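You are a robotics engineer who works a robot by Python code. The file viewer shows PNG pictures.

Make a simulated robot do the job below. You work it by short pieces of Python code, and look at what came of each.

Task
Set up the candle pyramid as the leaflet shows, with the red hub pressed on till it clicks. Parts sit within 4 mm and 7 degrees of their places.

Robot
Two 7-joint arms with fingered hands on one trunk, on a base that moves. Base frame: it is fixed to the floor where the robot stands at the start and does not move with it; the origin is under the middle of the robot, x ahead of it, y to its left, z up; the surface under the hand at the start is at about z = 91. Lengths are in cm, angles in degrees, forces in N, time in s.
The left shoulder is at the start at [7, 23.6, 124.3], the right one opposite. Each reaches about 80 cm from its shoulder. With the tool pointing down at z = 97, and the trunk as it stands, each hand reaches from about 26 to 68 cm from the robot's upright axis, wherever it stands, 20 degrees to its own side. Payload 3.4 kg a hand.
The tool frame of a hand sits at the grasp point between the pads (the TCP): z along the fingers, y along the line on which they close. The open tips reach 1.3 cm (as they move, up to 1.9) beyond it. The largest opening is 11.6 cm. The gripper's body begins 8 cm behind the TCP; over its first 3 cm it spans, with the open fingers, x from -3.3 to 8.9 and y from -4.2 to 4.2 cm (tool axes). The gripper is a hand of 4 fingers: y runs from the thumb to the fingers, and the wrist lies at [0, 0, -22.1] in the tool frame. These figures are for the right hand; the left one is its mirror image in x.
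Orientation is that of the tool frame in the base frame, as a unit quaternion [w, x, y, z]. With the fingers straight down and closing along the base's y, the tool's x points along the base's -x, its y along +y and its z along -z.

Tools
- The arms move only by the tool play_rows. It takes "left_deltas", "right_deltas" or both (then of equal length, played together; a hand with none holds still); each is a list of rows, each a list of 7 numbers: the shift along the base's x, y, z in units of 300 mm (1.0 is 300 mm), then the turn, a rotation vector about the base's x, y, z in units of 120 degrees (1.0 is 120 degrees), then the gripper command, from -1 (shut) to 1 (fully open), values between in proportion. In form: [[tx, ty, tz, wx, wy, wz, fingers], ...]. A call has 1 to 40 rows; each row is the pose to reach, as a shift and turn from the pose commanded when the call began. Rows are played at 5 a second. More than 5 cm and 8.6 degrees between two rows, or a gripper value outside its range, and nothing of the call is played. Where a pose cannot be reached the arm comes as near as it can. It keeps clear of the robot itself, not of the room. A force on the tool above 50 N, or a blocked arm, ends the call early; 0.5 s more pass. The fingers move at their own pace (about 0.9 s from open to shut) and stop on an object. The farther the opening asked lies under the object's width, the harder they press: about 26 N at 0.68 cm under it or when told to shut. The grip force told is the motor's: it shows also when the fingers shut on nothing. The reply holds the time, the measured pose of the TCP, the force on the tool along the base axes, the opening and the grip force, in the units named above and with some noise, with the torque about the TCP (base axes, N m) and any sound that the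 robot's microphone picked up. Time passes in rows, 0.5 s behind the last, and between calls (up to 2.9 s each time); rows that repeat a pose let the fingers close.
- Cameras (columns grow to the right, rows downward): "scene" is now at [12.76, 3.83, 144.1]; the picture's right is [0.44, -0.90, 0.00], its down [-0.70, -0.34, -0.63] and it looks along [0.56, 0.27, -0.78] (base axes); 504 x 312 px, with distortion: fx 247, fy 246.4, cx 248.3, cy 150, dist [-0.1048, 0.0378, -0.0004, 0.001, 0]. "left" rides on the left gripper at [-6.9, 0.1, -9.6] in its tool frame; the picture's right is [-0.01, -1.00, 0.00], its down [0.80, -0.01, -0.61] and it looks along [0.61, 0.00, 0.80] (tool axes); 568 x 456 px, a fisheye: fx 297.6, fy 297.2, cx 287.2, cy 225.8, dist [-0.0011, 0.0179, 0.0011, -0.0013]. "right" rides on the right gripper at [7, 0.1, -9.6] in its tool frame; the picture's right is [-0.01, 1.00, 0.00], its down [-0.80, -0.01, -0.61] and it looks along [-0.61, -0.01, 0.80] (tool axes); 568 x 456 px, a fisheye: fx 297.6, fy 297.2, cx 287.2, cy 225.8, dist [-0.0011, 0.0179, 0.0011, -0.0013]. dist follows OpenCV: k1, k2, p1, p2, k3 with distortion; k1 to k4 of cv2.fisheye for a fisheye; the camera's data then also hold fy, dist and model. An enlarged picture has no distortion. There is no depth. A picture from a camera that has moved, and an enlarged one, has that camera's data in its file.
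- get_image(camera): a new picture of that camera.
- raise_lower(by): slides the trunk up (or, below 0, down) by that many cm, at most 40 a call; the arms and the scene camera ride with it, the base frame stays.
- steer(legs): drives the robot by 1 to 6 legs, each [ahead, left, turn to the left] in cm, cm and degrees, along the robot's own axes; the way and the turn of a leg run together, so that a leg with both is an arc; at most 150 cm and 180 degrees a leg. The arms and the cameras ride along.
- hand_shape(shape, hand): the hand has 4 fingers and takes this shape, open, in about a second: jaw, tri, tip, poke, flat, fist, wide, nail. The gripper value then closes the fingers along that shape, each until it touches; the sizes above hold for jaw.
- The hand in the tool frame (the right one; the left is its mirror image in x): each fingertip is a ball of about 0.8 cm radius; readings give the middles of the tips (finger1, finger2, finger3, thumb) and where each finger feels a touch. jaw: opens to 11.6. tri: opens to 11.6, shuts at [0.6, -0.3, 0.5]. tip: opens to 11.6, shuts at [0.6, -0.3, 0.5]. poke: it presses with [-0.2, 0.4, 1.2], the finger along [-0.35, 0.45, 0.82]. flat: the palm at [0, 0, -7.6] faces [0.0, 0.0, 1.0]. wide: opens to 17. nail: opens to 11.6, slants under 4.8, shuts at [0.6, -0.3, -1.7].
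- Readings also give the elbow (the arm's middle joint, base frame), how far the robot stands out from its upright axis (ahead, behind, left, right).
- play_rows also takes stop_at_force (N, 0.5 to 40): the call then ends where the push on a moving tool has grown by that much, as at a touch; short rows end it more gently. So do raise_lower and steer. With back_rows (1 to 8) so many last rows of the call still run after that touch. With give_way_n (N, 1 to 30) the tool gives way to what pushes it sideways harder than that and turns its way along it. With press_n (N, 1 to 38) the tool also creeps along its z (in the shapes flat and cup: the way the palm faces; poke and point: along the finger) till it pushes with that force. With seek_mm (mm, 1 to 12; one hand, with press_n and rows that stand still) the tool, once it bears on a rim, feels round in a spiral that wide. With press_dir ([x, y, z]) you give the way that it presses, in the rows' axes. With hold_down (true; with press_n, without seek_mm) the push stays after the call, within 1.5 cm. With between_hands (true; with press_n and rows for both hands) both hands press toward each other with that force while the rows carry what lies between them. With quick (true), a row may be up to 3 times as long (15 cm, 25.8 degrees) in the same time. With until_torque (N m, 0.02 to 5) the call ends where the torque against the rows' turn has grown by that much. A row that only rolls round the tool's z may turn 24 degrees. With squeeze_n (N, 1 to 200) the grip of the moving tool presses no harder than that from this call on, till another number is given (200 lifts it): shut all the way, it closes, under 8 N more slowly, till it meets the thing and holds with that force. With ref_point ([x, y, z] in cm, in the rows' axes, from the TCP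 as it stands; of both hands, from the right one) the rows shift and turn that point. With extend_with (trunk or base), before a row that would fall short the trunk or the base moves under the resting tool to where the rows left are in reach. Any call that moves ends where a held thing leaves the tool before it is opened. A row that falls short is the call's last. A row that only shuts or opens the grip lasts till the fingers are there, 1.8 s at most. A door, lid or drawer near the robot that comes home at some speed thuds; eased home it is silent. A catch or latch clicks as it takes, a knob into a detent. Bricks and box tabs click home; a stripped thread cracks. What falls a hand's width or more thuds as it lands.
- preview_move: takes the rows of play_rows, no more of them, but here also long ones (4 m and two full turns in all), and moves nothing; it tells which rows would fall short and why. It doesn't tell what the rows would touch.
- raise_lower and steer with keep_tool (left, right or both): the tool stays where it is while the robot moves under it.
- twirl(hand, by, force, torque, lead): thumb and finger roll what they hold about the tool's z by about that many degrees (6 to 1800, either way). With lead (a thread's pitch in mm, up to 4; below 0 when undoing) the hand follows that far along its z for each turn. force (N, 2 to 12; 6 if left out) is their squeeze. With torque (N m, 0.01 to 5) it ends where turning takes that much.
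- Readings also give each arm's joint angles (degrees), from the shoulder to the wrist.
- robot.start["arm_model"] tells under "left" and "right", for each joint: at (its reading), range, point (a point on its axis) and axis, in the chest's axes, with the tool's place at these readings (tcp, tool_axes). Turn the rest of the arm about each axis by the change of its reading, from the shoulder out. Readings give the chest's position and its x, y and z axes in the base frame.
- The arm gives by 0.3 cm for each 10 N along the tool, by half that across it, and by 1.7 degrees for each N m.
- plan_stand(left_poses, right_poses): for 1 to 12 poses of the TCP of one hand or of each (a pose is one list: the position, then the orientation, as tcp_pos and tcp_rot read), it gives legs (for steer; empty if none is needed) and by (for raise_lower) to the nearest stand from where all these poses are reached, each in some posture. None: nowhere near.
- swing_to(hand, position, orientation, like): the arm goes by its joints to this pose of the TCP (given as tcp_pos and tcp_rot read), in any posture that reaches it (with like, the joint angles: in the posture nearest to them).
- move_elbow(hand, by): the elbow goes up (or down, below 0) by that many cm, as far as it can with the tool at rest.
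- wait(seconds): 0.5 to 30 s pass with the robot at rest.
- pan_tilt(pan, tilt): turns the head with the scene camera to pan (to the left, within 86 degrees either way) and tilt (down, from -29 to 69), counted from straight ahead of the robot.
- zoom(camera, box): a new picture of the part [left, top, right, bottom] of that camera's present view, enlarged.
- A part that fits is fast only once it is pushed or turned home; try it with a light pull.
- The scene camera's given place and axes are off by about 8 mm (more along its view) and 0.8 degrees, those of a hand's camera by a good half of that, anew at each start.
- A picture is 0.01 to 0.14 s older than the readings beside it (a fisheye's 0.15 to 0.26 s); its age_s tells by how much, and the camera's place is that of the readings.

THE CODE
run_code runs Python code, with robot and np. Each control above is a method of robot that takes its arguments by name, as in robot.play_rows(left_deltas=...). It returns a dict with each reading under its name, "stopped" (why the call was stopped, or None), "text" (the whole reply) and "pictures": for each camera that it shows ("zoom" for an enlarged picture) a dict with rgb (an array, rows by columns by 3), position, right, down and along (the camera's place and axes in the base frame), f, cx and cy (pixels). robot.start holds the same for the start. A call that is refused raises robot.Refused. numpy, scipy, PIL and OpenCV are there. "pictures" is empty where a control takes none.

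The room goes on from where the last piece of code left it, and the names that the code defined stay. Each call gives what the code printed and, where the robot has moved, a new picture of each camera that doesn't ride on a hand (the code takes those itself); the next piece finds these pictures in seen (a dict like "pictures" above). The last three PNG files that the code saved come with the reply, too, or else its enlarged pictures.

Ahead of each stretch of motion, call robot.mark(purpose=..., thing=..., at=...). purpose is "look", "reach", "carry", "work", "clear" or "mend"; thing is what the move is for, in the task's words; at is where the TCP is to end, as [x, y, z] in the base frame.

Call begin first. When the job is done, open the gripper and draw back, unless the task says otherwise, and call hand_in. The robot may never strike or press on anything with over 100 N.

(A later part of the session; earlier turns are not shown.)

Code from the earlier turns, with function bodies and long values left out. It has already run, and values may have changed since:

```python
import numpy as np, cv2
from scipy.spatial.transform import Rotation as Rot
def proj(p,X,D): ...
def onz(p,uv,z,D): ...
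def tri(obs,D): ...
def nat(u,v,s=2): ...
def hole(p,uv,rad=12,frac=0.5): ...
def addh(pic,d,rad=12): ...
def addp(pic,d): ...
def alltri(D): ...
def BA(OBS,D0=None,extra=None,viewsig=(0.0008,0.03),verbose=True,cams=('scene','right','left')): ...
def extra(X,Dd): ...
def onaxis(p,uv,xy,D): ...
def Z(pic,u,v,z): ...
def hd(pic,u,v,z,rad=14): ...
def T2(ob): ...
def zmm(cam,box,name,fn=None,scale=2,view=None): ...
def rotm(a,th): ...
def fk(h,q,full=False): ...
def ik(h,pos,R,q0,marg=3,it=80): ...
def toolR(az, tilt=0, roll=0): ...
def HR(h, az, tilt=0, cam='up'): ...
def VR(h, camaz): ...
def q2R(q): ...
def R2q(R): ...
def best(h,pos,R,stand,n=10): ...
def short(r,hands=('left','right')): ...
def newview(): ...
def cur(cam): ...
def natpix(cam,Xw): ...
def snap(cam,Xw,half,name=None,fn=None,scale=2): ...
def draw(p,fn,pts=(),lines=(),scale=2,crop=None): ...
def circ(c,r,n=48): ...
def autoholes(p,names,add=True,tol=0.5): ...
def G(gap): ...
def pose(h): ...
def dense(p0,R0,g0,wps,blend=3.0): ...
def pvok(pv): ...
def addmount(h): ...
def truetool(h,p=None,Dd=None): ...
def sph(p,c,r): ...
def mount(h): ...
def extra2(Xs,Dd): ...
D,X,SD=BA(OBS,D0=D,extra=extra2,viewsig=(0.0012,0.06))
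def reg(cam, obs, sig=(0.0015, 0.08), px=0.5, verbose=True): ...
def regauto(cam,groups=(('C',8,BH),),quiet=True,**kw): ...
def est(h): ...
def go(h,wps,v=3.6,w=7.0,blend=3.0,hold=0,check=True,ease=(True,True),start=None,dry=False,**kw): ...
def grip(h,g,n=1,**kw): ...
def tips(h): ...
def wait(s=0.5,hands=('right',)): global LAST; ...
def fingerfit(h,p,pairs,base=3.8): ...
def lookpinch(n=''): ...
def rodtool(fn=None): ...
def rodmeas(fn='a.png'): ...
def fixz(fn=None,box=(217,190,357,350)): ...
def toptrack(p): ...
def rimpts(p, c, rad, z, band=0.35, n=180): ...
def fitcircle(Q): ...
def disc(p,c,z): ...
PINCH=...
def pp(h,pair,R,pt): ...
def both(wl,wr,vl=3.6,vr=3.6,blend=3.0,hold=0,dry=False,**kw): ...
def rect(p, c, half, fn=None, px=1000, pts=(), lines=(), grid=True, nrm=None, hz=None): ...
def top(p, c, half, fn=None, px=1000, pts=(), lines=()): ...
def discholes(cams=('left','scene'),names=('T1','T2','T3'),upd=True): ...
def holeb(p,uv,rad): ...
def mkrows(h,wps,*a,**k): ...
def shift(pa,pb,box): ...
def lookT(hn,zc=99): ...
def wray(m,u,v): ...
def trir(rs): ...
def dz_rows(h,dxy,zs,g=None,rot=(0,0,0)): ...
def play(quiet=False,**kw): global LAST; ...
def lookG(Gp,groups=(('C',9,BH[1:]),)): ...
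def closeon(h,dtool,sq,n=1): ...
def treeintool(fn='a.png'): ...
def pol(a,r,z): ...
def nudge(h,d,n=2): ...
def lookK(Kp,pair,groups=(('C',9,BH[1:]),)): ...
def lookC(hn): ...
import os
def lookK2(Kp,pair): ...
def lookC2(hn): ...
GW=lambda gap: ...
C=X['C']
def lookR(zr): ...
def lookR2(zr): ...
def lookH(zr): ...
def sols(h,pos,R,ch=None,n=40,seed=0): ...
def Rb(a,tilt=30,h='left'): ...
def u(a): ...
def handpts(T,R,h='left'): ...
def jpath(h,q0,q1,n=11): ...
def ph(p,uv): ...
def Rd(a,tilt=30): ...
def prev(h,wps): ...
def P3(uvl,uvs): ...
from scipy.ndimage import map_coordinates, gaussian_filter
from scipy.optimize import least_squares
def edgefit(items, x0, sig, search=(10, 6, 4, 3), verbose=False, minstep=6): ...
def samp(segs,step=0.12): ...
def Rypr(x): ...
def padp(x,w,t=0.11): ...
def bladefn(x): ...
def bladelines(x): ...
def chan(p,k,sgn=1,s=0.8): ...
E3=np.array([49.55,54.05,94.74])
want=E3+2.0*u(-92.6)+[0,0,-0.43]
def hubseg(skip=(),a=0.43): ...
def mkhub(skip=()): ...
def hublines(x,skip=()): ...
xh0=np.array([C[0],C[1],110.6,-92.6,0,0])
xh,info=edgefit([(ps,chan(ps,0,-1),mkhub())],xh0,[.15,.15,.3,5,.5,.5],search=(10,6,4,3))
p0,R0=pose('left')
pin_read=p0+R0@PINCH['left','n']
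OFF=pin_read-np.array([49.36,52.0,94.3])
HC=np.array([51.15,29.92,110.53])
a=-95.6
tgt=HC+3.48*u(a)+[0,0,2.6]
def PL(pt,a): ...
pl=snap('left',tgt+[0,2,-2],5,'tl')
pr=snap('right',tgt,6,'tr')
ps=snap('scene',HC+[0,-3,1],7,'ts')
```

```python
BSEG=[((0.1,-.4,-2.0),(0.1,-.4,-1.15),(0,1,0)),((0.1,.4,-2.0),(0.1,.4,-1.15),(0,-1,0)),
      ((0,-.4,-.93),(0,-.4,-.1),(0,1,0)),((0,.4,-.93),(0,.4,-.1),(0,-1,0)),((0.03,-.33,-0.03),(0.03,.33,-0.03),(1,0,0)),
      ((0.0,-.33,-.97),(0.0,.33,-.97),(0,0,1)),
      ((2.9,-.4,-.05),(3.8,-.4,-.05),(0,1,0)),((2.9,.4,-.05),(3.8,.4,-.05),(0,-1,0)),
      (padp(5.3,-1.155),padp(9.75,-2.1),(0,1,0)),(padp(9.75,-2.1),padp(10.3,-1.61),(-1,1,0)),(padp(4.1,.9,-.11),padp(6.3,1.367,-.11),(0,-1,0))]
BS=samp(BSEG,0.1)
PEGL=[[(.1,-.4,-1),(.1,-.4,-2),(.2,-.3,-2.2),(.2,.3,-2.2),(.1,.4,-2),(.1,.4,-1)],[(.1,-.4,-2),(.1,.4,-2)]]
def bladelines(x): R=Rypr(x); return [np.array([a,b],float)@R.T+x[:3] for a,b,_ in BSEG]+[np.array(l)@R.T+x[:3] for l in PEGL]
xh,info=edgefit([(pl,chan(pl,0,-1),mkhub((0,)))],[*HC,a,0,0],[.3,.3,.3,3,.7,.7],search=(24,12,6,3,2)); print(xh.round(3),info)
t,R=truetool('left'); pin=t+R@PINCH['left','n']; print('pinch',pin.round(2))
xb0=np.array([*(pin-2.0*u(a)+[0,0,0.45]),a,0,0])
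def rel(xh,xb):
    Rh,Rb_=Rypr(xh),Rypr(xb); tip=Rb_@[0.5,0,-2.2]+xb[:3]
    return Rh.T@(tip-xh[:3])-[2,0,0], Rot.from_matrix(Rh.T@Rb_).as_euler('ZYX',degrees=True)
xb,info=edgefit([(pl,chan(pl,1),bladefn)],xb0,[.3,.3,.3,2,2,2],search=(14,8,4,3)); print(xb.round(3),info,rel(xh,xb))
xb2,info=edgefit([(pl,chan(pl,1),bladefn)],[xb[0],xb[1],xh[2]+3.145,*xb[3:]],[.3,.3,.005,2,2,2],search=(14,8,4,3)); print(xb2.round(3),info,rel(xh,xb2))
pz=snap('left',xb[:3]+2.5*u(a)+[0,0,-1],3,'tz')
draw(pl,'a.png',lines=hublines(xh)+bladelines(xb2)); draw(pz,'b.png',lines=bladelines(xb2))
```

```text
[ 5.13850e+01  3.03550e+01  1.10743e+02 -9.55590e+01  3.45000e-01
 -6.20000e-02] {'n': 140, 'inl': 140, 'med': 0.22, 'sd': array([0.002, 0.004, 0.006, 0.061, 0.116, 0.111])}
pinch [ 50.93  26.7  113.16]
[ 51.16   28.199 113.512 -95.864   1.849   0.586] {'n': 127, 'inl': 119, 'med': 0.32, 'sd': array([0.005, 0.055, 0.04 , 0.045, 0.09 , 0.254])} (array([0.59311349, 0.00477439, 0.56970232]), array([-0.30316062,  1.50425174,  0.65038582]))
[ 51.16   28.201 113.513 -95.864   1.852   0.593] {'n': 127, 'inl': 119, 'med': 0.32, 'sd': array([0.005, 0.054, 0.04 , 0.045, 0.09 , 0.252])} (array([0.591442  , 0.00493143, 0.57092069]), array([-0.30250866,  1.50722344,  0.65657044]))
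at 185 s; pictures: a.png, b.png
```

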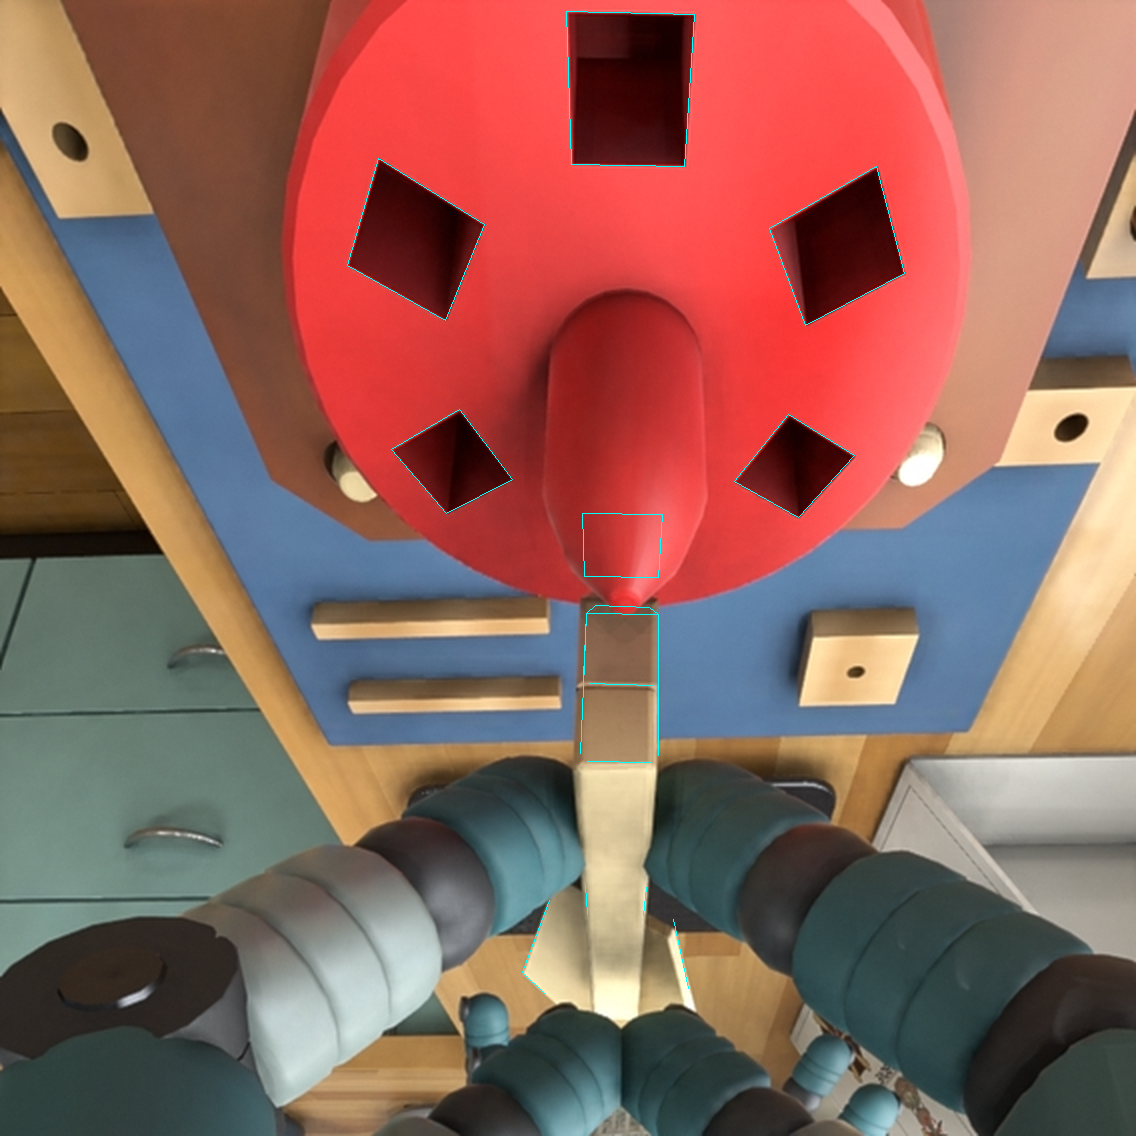

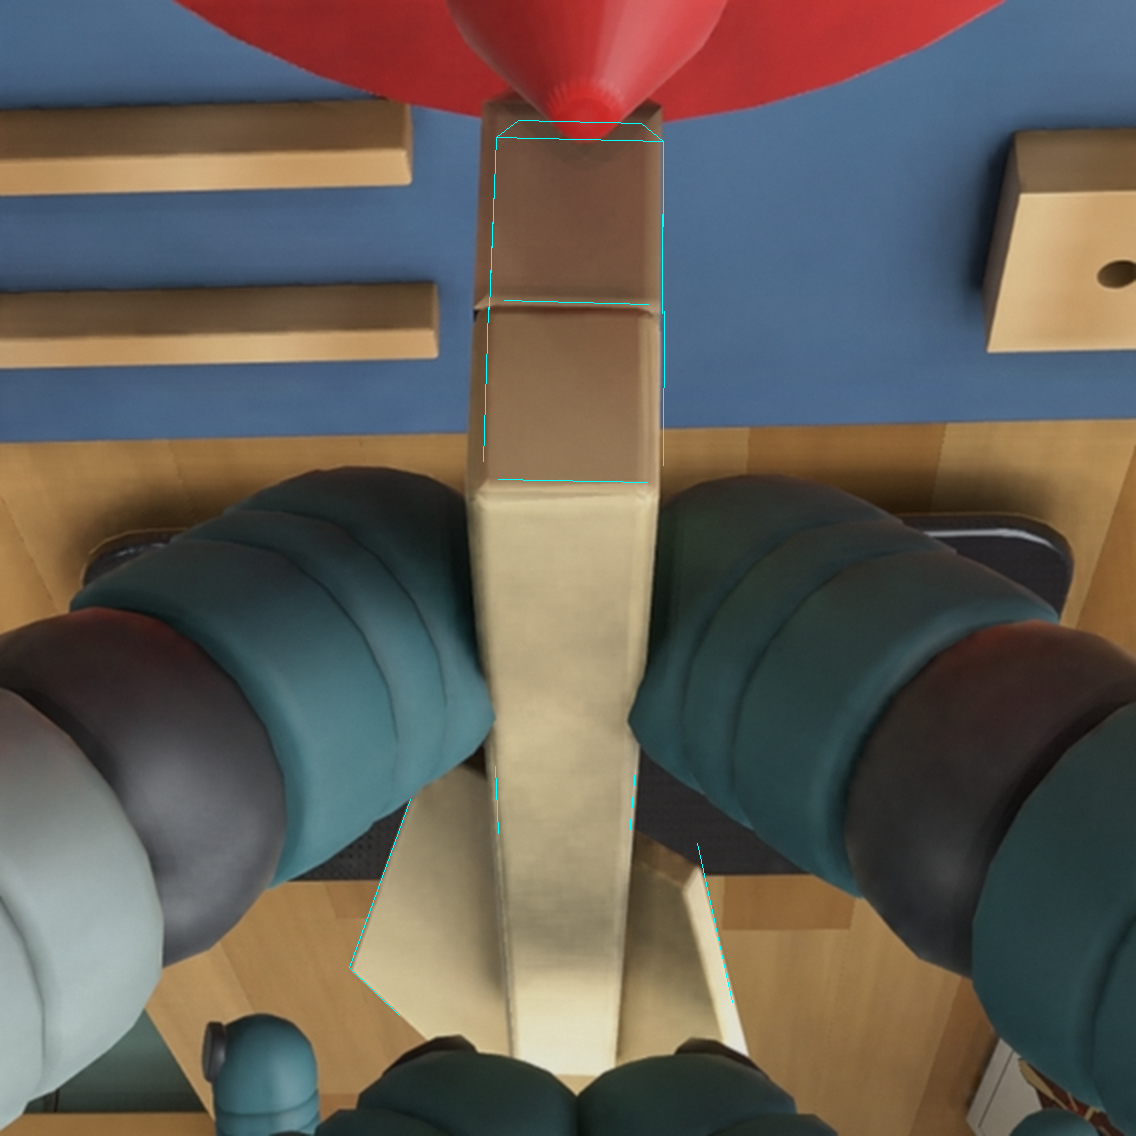

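```python
def edgefit(items,x0,sig,search=(10,6,4,3),minstep=6,xs=None):
    x0=np.array(x0,float); x=x0.copy() if xs is None else np.array(xs,float); sig=np.array(sig,float)
    for s in search:
        obs=[]
        for p,ch,fn in items:
            A,B,I=fn(x); a=proj(p,A,D); b=proj(p,B,D); i_=proj(p,I,D)
            t=b-a; t/=np.linalg.norm(t,axis=1)[:,None]; n=np.c_[-t[:,1],t[:,0]]
            n*=np.sign(np.sum(n*(i_-a),1))[:,None]
            ks=np.arange(-s-1,s+1.01,0.5); Q=a[:,None,:]+ks[None,:,None]*n[:,None,:]
            pr=map_coordinates(ch,[Q[...,1],Q[...,0]],order=1,mode='nearest')
            gr=(pr[:,4:]-pr[:,:-4])/2; kk=ks[2:-2]
            sc=gr*np.exp(-0.5*(kk/(s*1.0))**2)[None]
            j=np.argmax(sc,1); jj=np.clip(j,1,len(kk)-2); ar=np.arange(len(j))
            g0,g1,g2=gr[ar,jj-1],gr[ar,jj],gr[ar,jj+1]; den=g0-2*g1+g2
            off=kk[jj]+np.clip(np.where(den<-1e-6,0.5*(g0-g2)/np.where(den<-1e-6,den,-1),0),-1,1)*0.5
            H,W=ch.shape; ok=(g1>minstep/2)&(j>0)&(j<len(kk)-1)&(a[:,0]>3)&(a[:,0]<W-4)&(a[:,1]>3)&(a[:,1]<H-4)
            obs.append((p,fn,a+off[:,None]*n,n,ok))
        raw=lambda x: np.concatenate([np.sum((proj(p,fn(x)[0],D)-e)*n,1)[ok] for p,fn,e,n,ok in obs])
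        c=max(0.7,s/5)
        def res(x):
            e=raw(x); return np.r_[np.sign(e)*c*np.sqrt(np.log1p((e/c)**2))/1.0,(x-x0)/sig]
        so=least_squares(res,x,x_scale=sig); x=so.x
    rr=raw(x); J=so.jac; sd=np.sqrt(np.diag(np.linalg.inv(J.T@J)))
    return x,dict(n=len(rr),inl=int((abs(rr)<1).sum()),med=float(np.median(abs(rr)).round(2)),sd=sd.round(3).tolist())
def mkfn(segs,step=0.1):
    S=samp(segs,step)
    def fn(x): R=Rypr(x); return tuple(v@R.T+x[:3] for v in S)
    return fn
def chanw(p,w,s=0.8): return gaussian_filter(p['rgb'].astype(float)@np.array(w,float),s)
SIDES=[BSEG[i] for i in (0,1,2,3)]; TOPE=[BSEG[4]]; REST=BSEG[6:]
fS,fT,fR=mkfn(SIDES),mkfn(TOPE,0.05),mkfn(REST,0.15)
def bitems(p): return [(p,chanw(p,(1,0,-1)),fS),(p,chanw(p,(0,1,0)),fT),(p,chanw(p,(0,1,0)),fR)]
xb0=np.array([51.15,28.6,113.85,a,0,0])
xb,info=edgefit(bitems(pz),xb0,[.3,.3,.3,2,2,2],search=(20,10,5,3)); print(xb.round(3),info,rel(xh,xb))
xb2,info=edgefit(bitems(pz),[xb[0],xb[1],xh[2]+3.145,*xb[3:]],[.3,.3,.005,2,2,2],search=(14,8,4,3)); print(xb2.round(3),info,rel(xh,xb2))
draw(pz,'b.png',lines=bladelines(xb2))
# the same through the scene camera
xhs,info=edgefit([(ps,chan(ps,0,-1),mkhub((0,1,2)))],[*HC,a,0,0],[.03,.15,.3,3,.3,.3]); print(xhs.round(3),info)
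Rq=Rypr(xhs)@Rypr(xh).T
xbs=np.array([*(Rq@(xb2[:3]-xh[:3])+xhs[:3]),*Rot.from_matrix(Rq@Rypr(xb2)).as_euler('ZYX',degrees=True)])
FULL=[[padp(4.1,-.9),padp(9.75,-2.1),padp(10.7,-1.25),padp(10.7,1.25),padp(9.75,2.1),padp(4.1,.9)],[(0,-.4,0),(8,-.4,0),(8,.4,0),(0,.4,0),(0,-.4,0)]]
def fulllines(x): R=Rypr(x); return [np.array(l,float)@R.T+x[:3] for l in FULL+PEGL]
draw(ps,'c.png',lines=hublines(xhs)+fulllines(xbs))
```

```text
[ 51.169  28.767 113.94  -95.44    1.701   0.652] {'n': 96, 'inl': 83, 'med': 0.34, 'sd': [0.005, 0.032, 0.023, 0.045, 0.142, 0.176]} (array([ 0.02982771, -0.03653016,  0.99587182]), array([0.1206556 , 1.35527196, 0.71348861]))
[ 51.159  28.695 113.888 -95.19    2.622   0.847] {'n': 101, 'inl': 85, 'med': 0.37, 'sd': [0.003, 0.009, 0.005, 0.029, 0.062, 0.153]} (array([ 0.06711148, -0.03049085,  0.93761532]), array([0.37165977, 2.27586246, 0.90691298]))
[ 5.11500e+01  2.99270e+01  1.10447e+02 -9.55040e+01  4.00000e-02
 -2.60000e-02] {'n': 84, 'inl': 84, 'med': 0.25, 'sd': [0.029, 0.011, 0.042, 0.344, 0.279, 0.283]}
at 185 s; pictures: b.png, c.png
```

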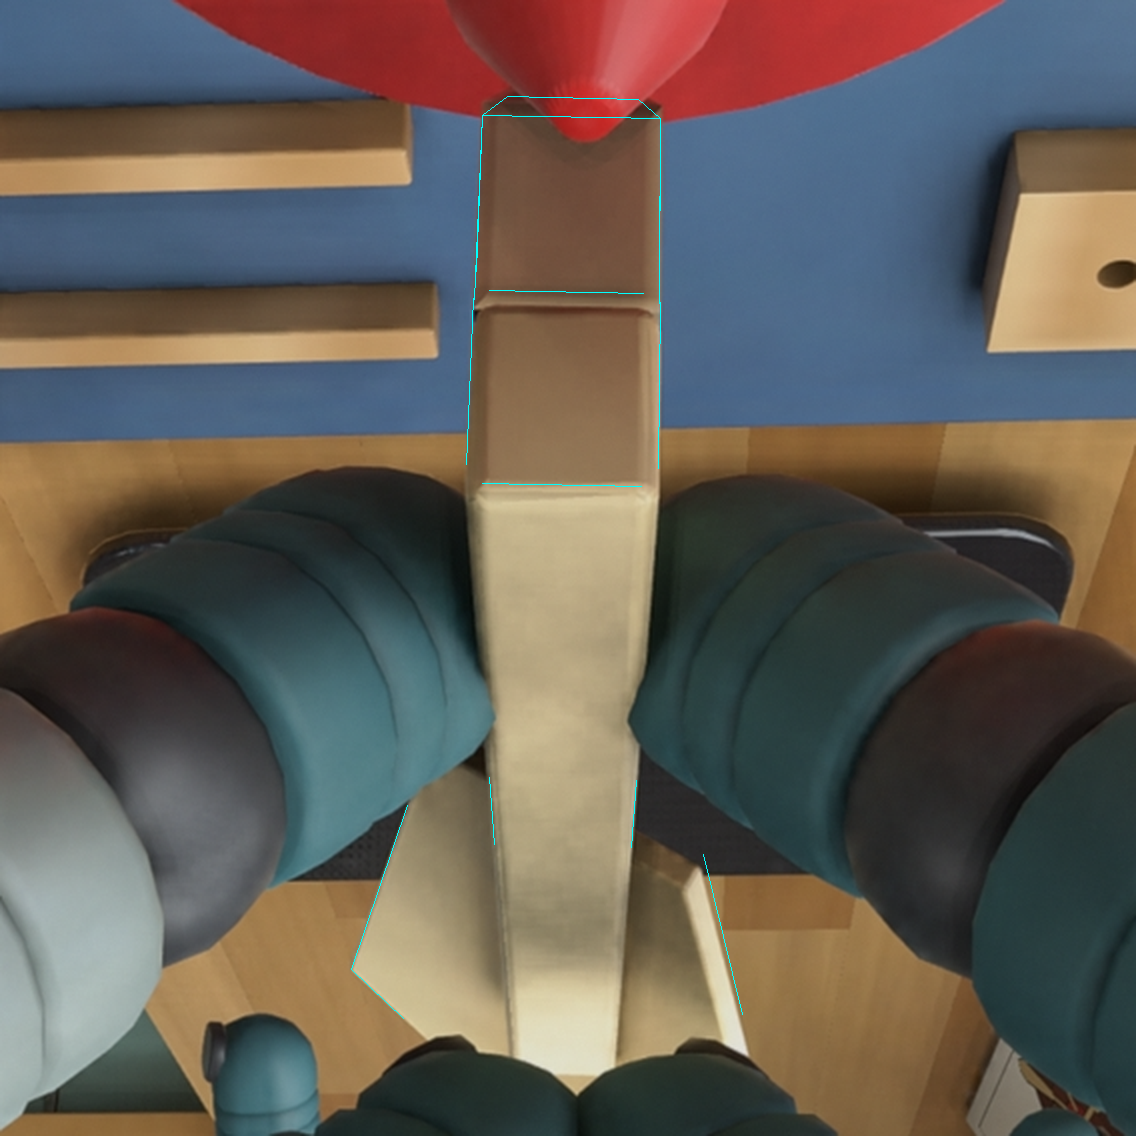

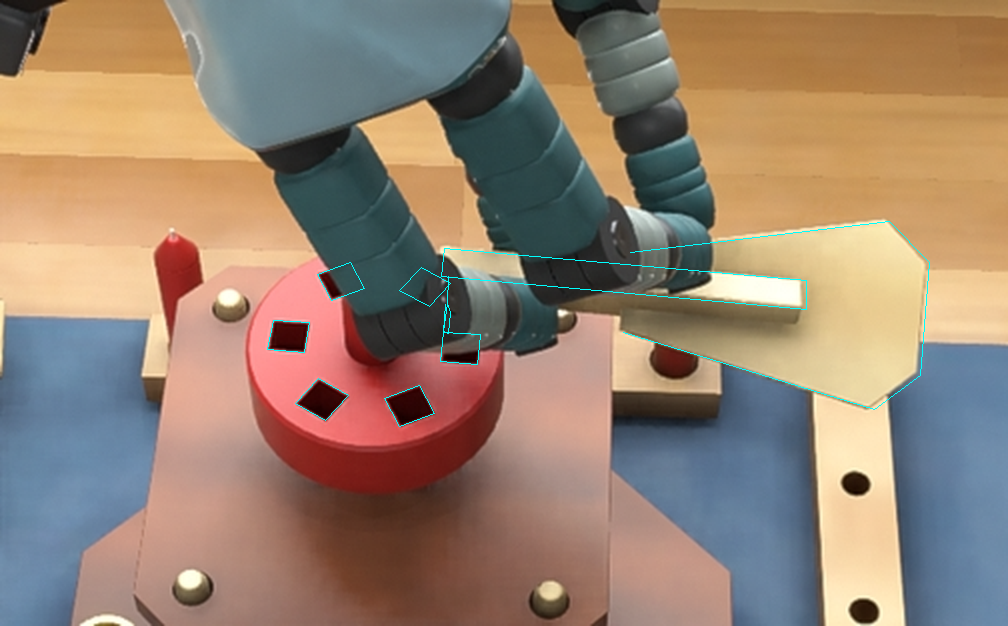

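```python
def intool(x):
    t,R=truetool('left'); return R.T@(x[:3]-t),R.T@Rypr(x)
def fromtool(pr_):
    t,R=truetool('left'); return np.array([*(t+R@pr_[0]),*Rot.from_matrix(R@pr_[1]).as_euler('ZYX',degrees=True)])
INH=intool(xb); print(INH[0].round(3))
HOFF=xh[:3]-HC
def meas(a,skip=(0,),wide=False,fnl='a.png',fnr='b.png',hoff=None):
    global xh,xb,HOFF,pl,pz
    ho=HOFF if hoff is None else hoff
    xb0=fromtool(INH)
    pl=snap('left',(xb0[:3]+HC+ho)/2+[0,0,-0.6],4.6,'tl')
    xh,i1=edgefit([(pl,chan(pl,0,-1),mkhub(skip))],[*(HC+ho),a,0,0],[.3,.3,.3,3,.7,.7],search=(30,20,12,6,3,2) if wide else (14,8,4,2))
    pz=snap('left',xb0[:3]+2.5*u(a)+[0,0,-1],3,'tz')
    xb,i2=edgefit(bitems(pz),xb0,[.15,.15,.15,1.5,1.5,1.5],search=(12,8,5,3))
    HOFF=xh[:3]-HC
    print('hub',xh.round(2),i1['inl'],i1['n'],'blade',i2['inl'],i2['n'],'in hand',intool(xb)[0].round(2))
    d,ang=rel(xh,xb); d0,ang0=rel(xh,xb0)
    print('tip off (radial,left,up)',d.round(3),'ypr',ang.round(1),'| as last held',d0.round(3),ang0.round(1))
    w=Rypr(xh)@np.array([d[0],d[1],0]); print('world off',w[:2].round(3))
    draw(pl,fnl,lines=hublines(xh)+bladelines(xb))
    pr=snap('right',HC+2*u(a)+[0,0,1.5],6,'tr'); rect(pr,HC+2*u(a)+[0,0,1.0],4,fnr,hz=3)
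    return d,w
r=play(left_deltas=dz_rows('left',(0.03,0.0),[-0.35,-0.7,-0.7,-0.7,-0.7]))
d,w=meas(a)
```

```text
[-3.318 -0.041 -1.258]
  left read-cmd [ 0.15 -0.04  0.05]
t=185.9 stop=None
 left pos [50.83, 25.1, 113.78] z [-0.049 -0.493 -0.869] x [-0.086 -0.864  0.495] F [0.4, 0.0, -1.0] T [0.01, 0.02, 0.01] gap 0.08 grip 7.2 q [70.8, 28.3, -68.1, 100.2, -90.8, 78.6, 61.4]
 extra: left_mean force: [-0.06, 0.0, -0.22] | left_touch: [[-1.94, 0.49, 0.5], -, -, [-1.88, -0.26, 0.53]] | right_mean force: [0.07, 0.38, -0.18] | left joints allow a turn about the tool's z of: [230.0, -110.0]
 chest [6.4, 27.7, 133.38] base [6.1, 28.01, -0.3]
hub [ 5.123e+01  3.012e+01  1.106e+02 -9.557e+01  2.400e-01 -1.100e-01] 140 140 blade 74 96 in hand [-3.25 -0.03 -1.12]
tip off (radial,left,up) [0.059 0.072 0.23 ] ypr [0.2 2.1 1.8] | as last held [-0.034  0.041  0.319] [0.1 1.4 0.7]
world off [ 0.066 -0.066]
at 186 s; pictures: scene, a.png, b.png
```

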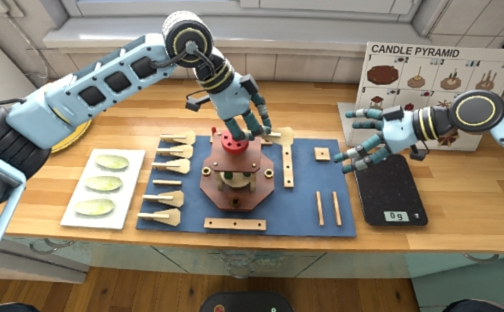

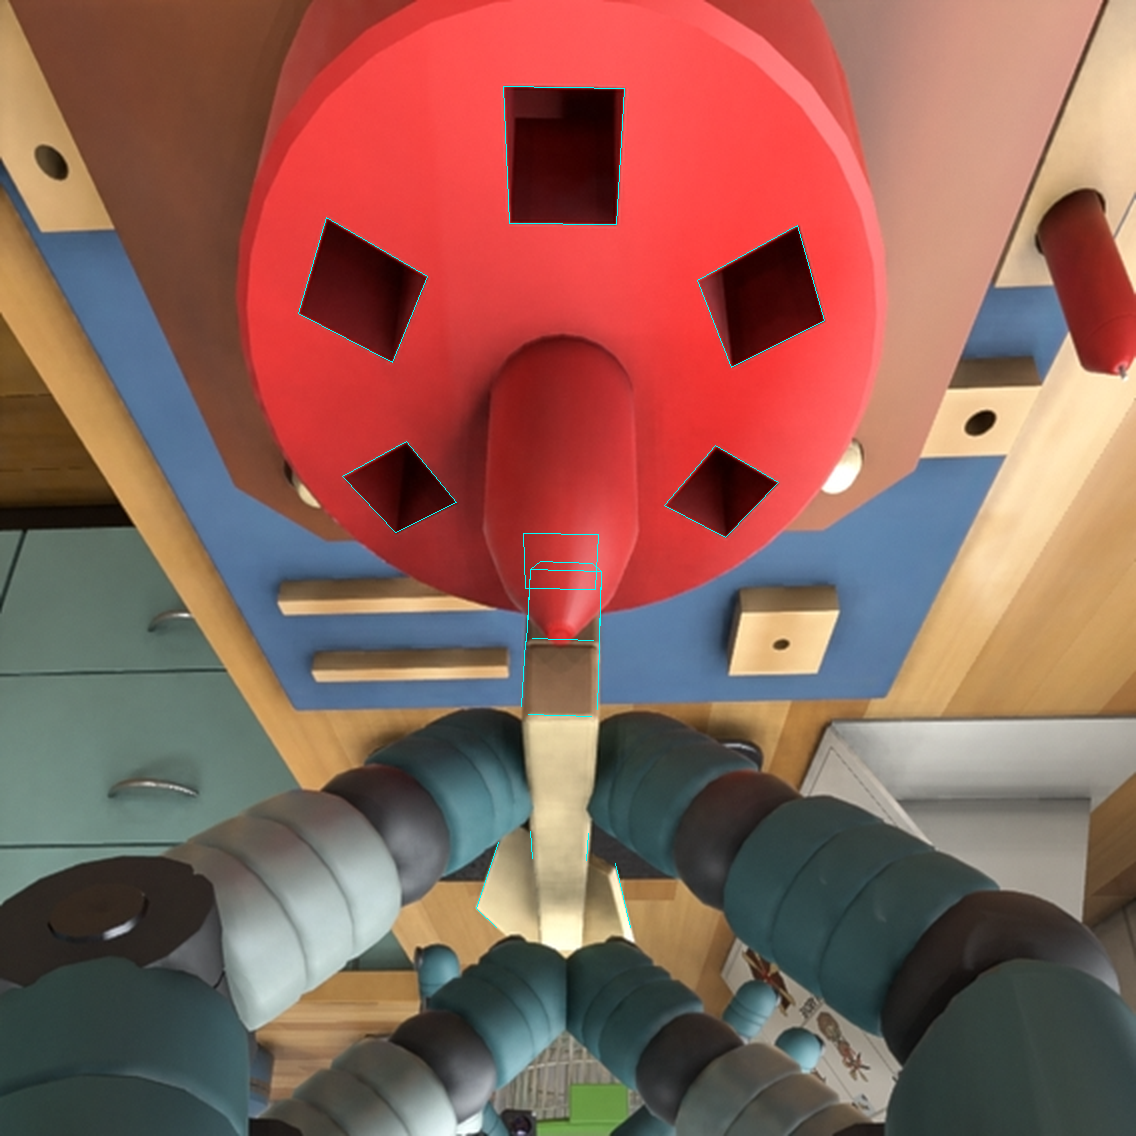

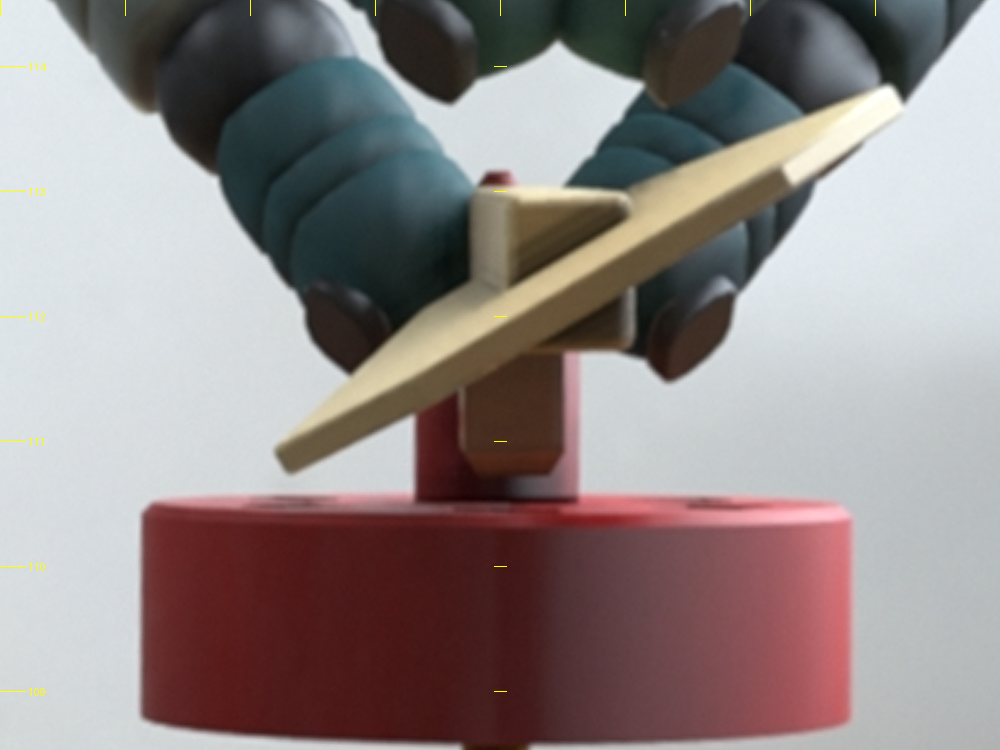

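```python
r=play(left_deltas=dz_rows('left',(-0.03,0.0),[-0.3,-0.6,-0.9,-1.2,-1.48,-1.48,-1.48]))
d,w=meas(a)
```

```text
left read-cmd [-0.14 -0.09 -0.01]
t=187.4 stop=None
 left pos [50.51, 25.05, 112.24] z [-0.049 -0.493 -0.869] x [-0.086 -0.864  0.495] F [-0.2, -0.1, -0.2] T [-0.01, -0.05, 0.0] gap 0.08 grip 6.8 q [69.4, 28.5, -69.1, 100.3, -92.0, 77.1, 60.8]
 extra: left_mean force: [0.66, -0.42, -0.1] | left_touch: [[-1.93, 0.53, 0.52], -, -, [-1.92, -0.34, 0.5]] | right_mean force: [-0.22, -0.06, 0.21] | left joints allow a turn about the tool's z of: [230.0, -110.0]
 chest [6.4, 27.7, 133.38] base [6.1, 28.01, -0.3]
hub [ 5.1240e+01  3.0220e+01  1.1068e+02 -9.5630e+01  1.0000e-01  6.0000e-02] 139 140 blade 58 60 in hand [-3.2  -0.06 -1.12]
tip off (radial,left,up) [ 0.161  0.05  -1.215] ypr [-0.1  2.6  1.8] | as last held [ 0.033 -0.013 -1.145] [0.2 1.5 0.6]
world off [ 0.034 -0.165]
at 187 s; pictures: scene, a.png, b.png
```

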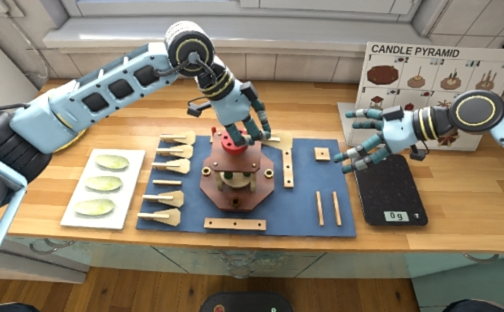

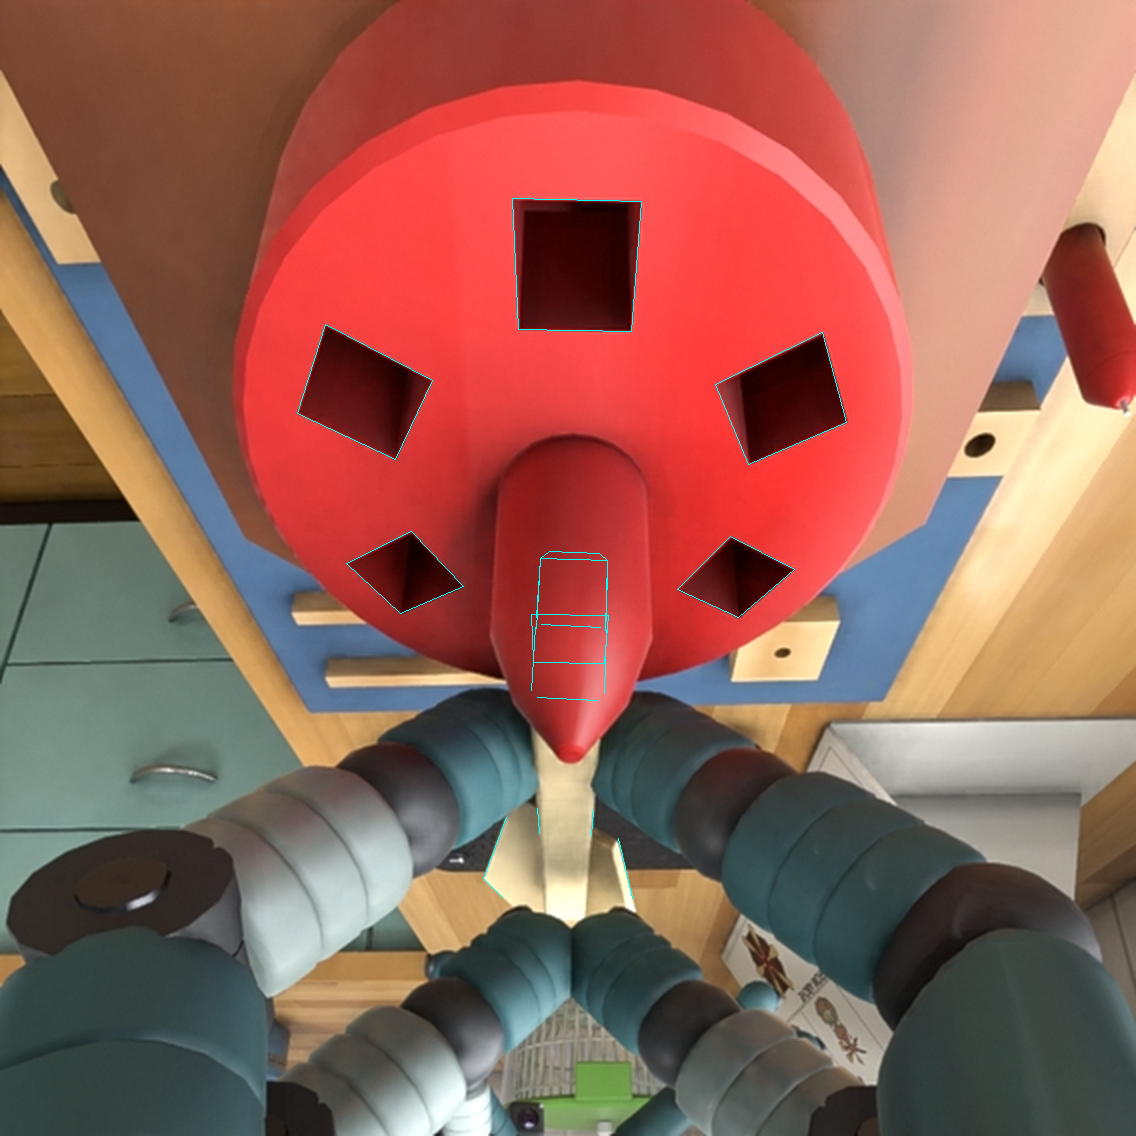

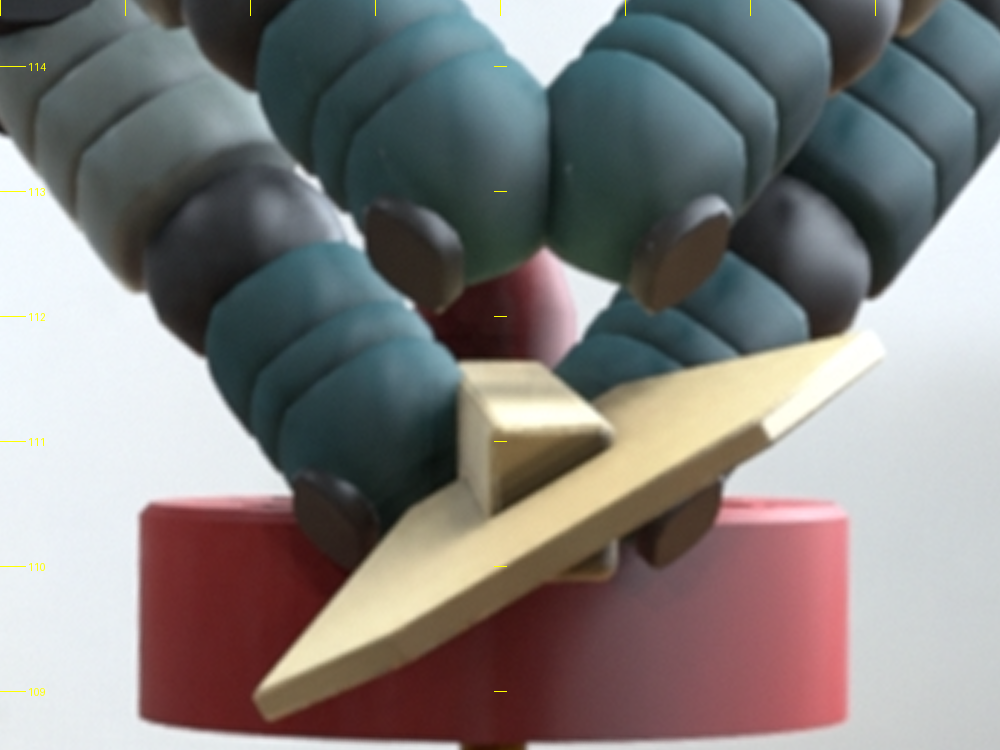

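```python
EB={i:E3+(i-3)*4.9*u(-2.6) for i in range(1,7)}
gb=G(2.3)
p0,R0=pose('left'); pin0=p0+R0@PINCH['left','n']-OFF
robot.mark(purpose="clear", thing="blade", at=(p0+[0,0,5]).round(1).tolist())
grip('left',gb,n=1)
def PLg(pt,a,g): return (pp('left','n',Rd(a),np.array(pt,float)+OFF),Rd(a),g)
def grasp_pt(i): return EB[i]+2.05*u(-92.6)+[-0.05,0,-0.44]
def look_blade(i):
    global xb,pl
    t,R=truetool('left'); w_=grasp_pt(i)
    pl=snap('left',w_+[0,-1.0,0],4.5,'tl')
    xb,i2=edgefit(bitems(pl),[*EB[i],-92.6,0,0],[.3,.3,.15,1,.3,.3],search=(20,12,6,3))
    ih=intool(xb); print('blade',xb.round(2),i2['inl'],i2['n'],'in hand',ih[0].round(2),'ref',INH[0].round(2),'ypr in hand',Rot.from_matrix(INH[1].T@ih[1]).as_euler('ZYX',degrees=True).round(1))
    draw(pl,'a.png',lines=bladelines(xb))
    pr=snap('right',HC+[0,0,0],10,'tr'); rect(pr,HC+[0,0,0.5],10,'b.png',hz=4,px=1400)
    return ih
gp=grasp_pt(2)
robot.mark(purpose="reach", thing="blade", at=PLg(gp,-92.6,gb)[0].round(1).tolist())
r=go('left',[PLg([pin0[0],pin0[1],116.0],a,gb),PLg([47.5,42,115.5],-94,gb),PLg([gp[0],gp[1],104],-92.6,gb),PLg(gp,-92.6,gb)],v=3.0,blend=2.0,hold=3)
ih=look_blade(2)
```

```text
left read-cmd [-0.14 -0.09  0.  ]
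t=188.6 stop=None
 left pos [50.51, 25.05, 112.25] z [-0.049 -0.493 -0.869] x [-0.086 -0.864  0.495] F [0.1, 0.7, 0.1] T [0.03, 0.02, 0.0] gap 2.34 grip 0.0 q [69.4, 28.6, -69.0, 100.3, -92.0, 77.2, 60.8]
 extra: left_mean force: [-0.04, 0.03, 0.18] | right_mean force: [-0.01, 0.0, 0.19] | left joints allow a turn about the tool's z of: [230.0, -110.0]
 chest [6.39, 27.7, 133.38] base [6.1, 28.01, -0.3]
  left read-cmd [ 0.03 -0.14 -0.02]
t=193.8 stop=None
 left pos [44.57, 50.86, 95.54] z [-0.022 -0.507 -0.862] x [-0.037 -0.861  0.507] F [-0.3, -0.4, 1.2] T [-0.01, -0.02, -0.02] gap 2.32 grip 0.1 q [38.3, 72.7, -65.4, 108.8, -82.2, 56.7, 20.4]
 extra: left_mean force: [0.0, -0.15, -0.27] | right_mean force: [0.0, 0.07, -0.03] | left joints allow a turn about the tool's z of: [190.0, -150.0]
 chest [6.31, 27.89, 133.22] base [6.1, 28.01, -0.3]
blade [ 44.66  54.32  94.78 -92.63   0.15   0.14] 92 104 in hand [-3.31  0.01 -1.04] ref [-3.32 -0.04 -1.26] ypr in hand [-0.3 -0.9 -0.4]
at 194 s; pictures: scene, a.png, b.png
```

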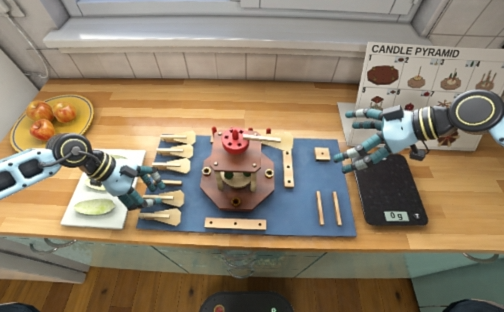

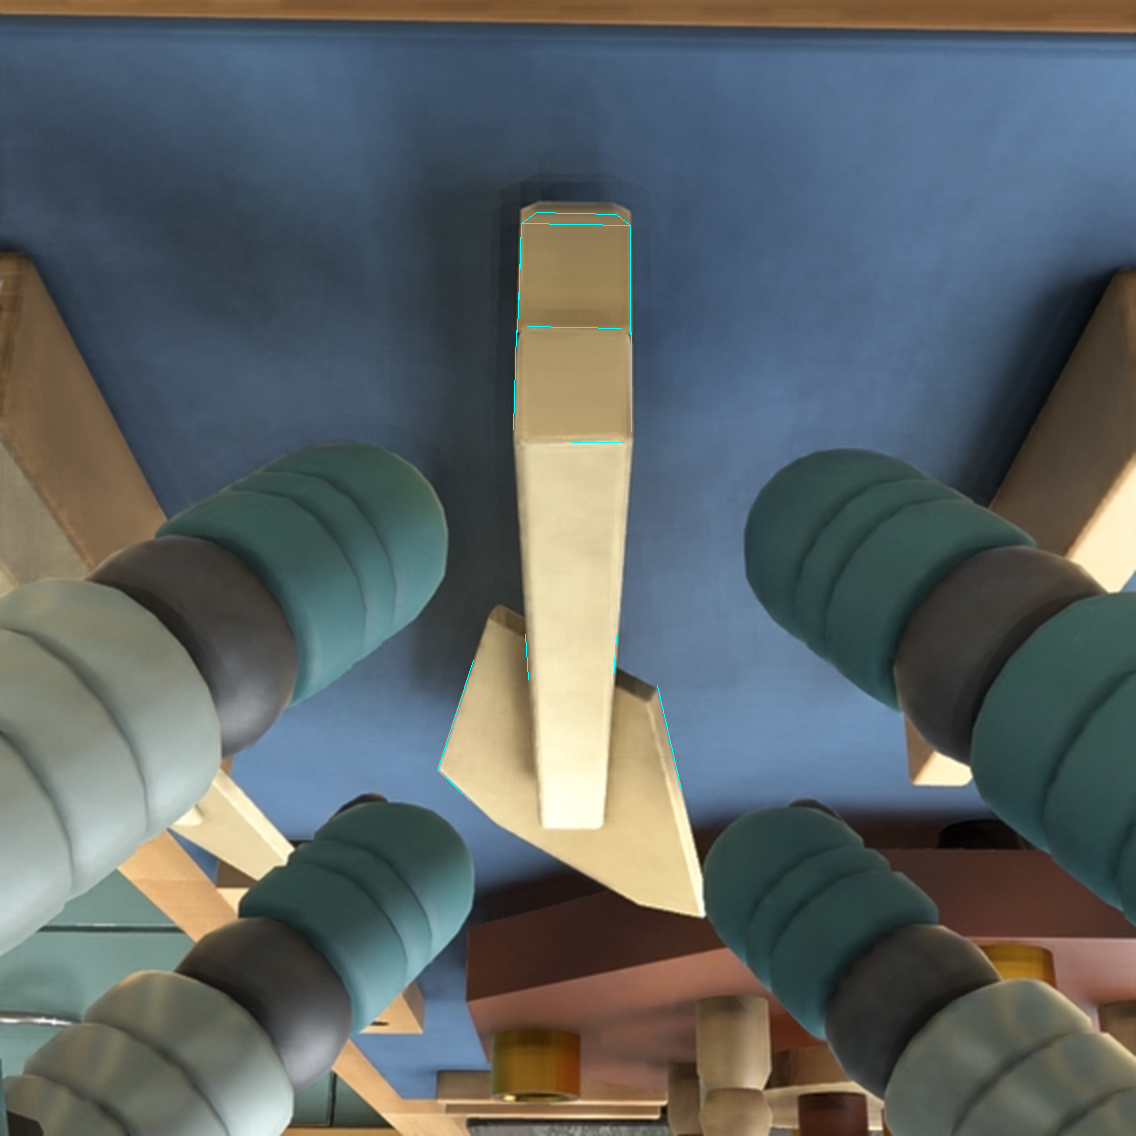

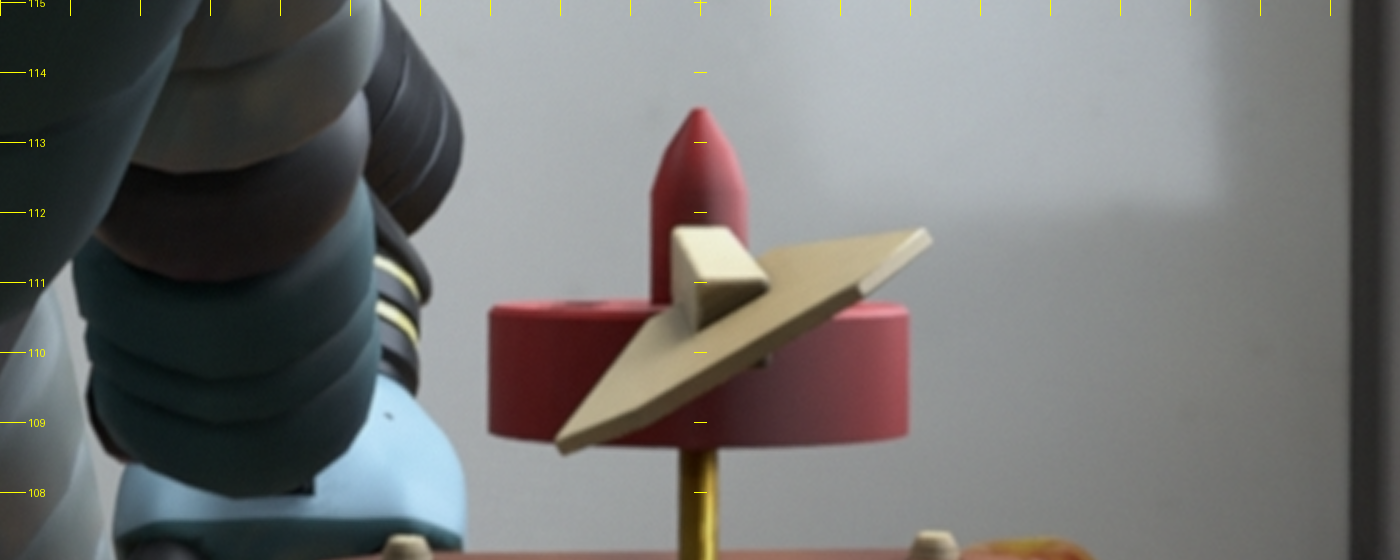

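```python
def hub_scene(a0,skip=()):
    ps=snap('scene',HC,6,'ts')
    best_=None
    for da in (0,-8,8,-16,16,-24,24):
        x_,i_=edgefit([(ps,chan(ps,0,-1),mkhub(skip))],[*HC,a0+da,0,0],[.05,.1,.1,5,.3,.3],search=(8,5,3))
        if best_ is None or i_['inl']>best_[1]['inl']: best_=(x_,i_)
        if i_['inl']>0.9*i_['n'] and i_['n']>40: break
    print('hub by scene',best_[0].round(2),best_[1]['inl'],best_[1]['n']); return best_[0],ps
r=closeon('left',(0,0.03,0),8)
xs,ps=hub_scene(-155.6,skip=(1,))
draw(ps,'c.png',lines=hublines(xs))
INH_old=INH
ih=look_blade(2); os.remove('b.png')
```

```text
left read-cmd [ 0.   -0.05  0.02]
t=195.4 stop=None
 left pos [44.51, 50.95, 95.58] z [-0.022 -0.507 -0.862] x [-0.037 -0.861  0.507] F [-0.3, 0.2, -0.2] T [0.0, -0.02, 0.0] gap 0.0 grip 8.0 q [38.2, 72.7, -65.4, 108.7, -82.2, 56.6, 20.3]
 extra: left_touch: [[-1.92, 0.61, 0.54], -, -, [-1.9, -0.17, 0.57]] | left joints allow a turn about the tool's z of: [190.0, -150.0]
 chest [6.31, 27.89, 133.22] base [6.1, 28.01, -0.3]
[[-1.91, 1.21, 0.49], [1.87, 0.6, 0.37], [1.85, -0.6, 0.36], [-1.87, -0.7, 0.51]]
hub by scene [ 5.1130e+01  2.9900e+01  1.1048e+02 -1.5570e+02  1.2000e-01  8.0000e-02] 130 132
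blade [ 44.7   54.37  94.76 -92.42  -0.14   0.46] 90 104 in hand [-3.34  0.03 -1.06] ref [-3.32 -0.04 -1.26] ypr in hand [-0.2 -1.1 -0.2]
at 195 s; pictures: scene, c.png, a.png
```

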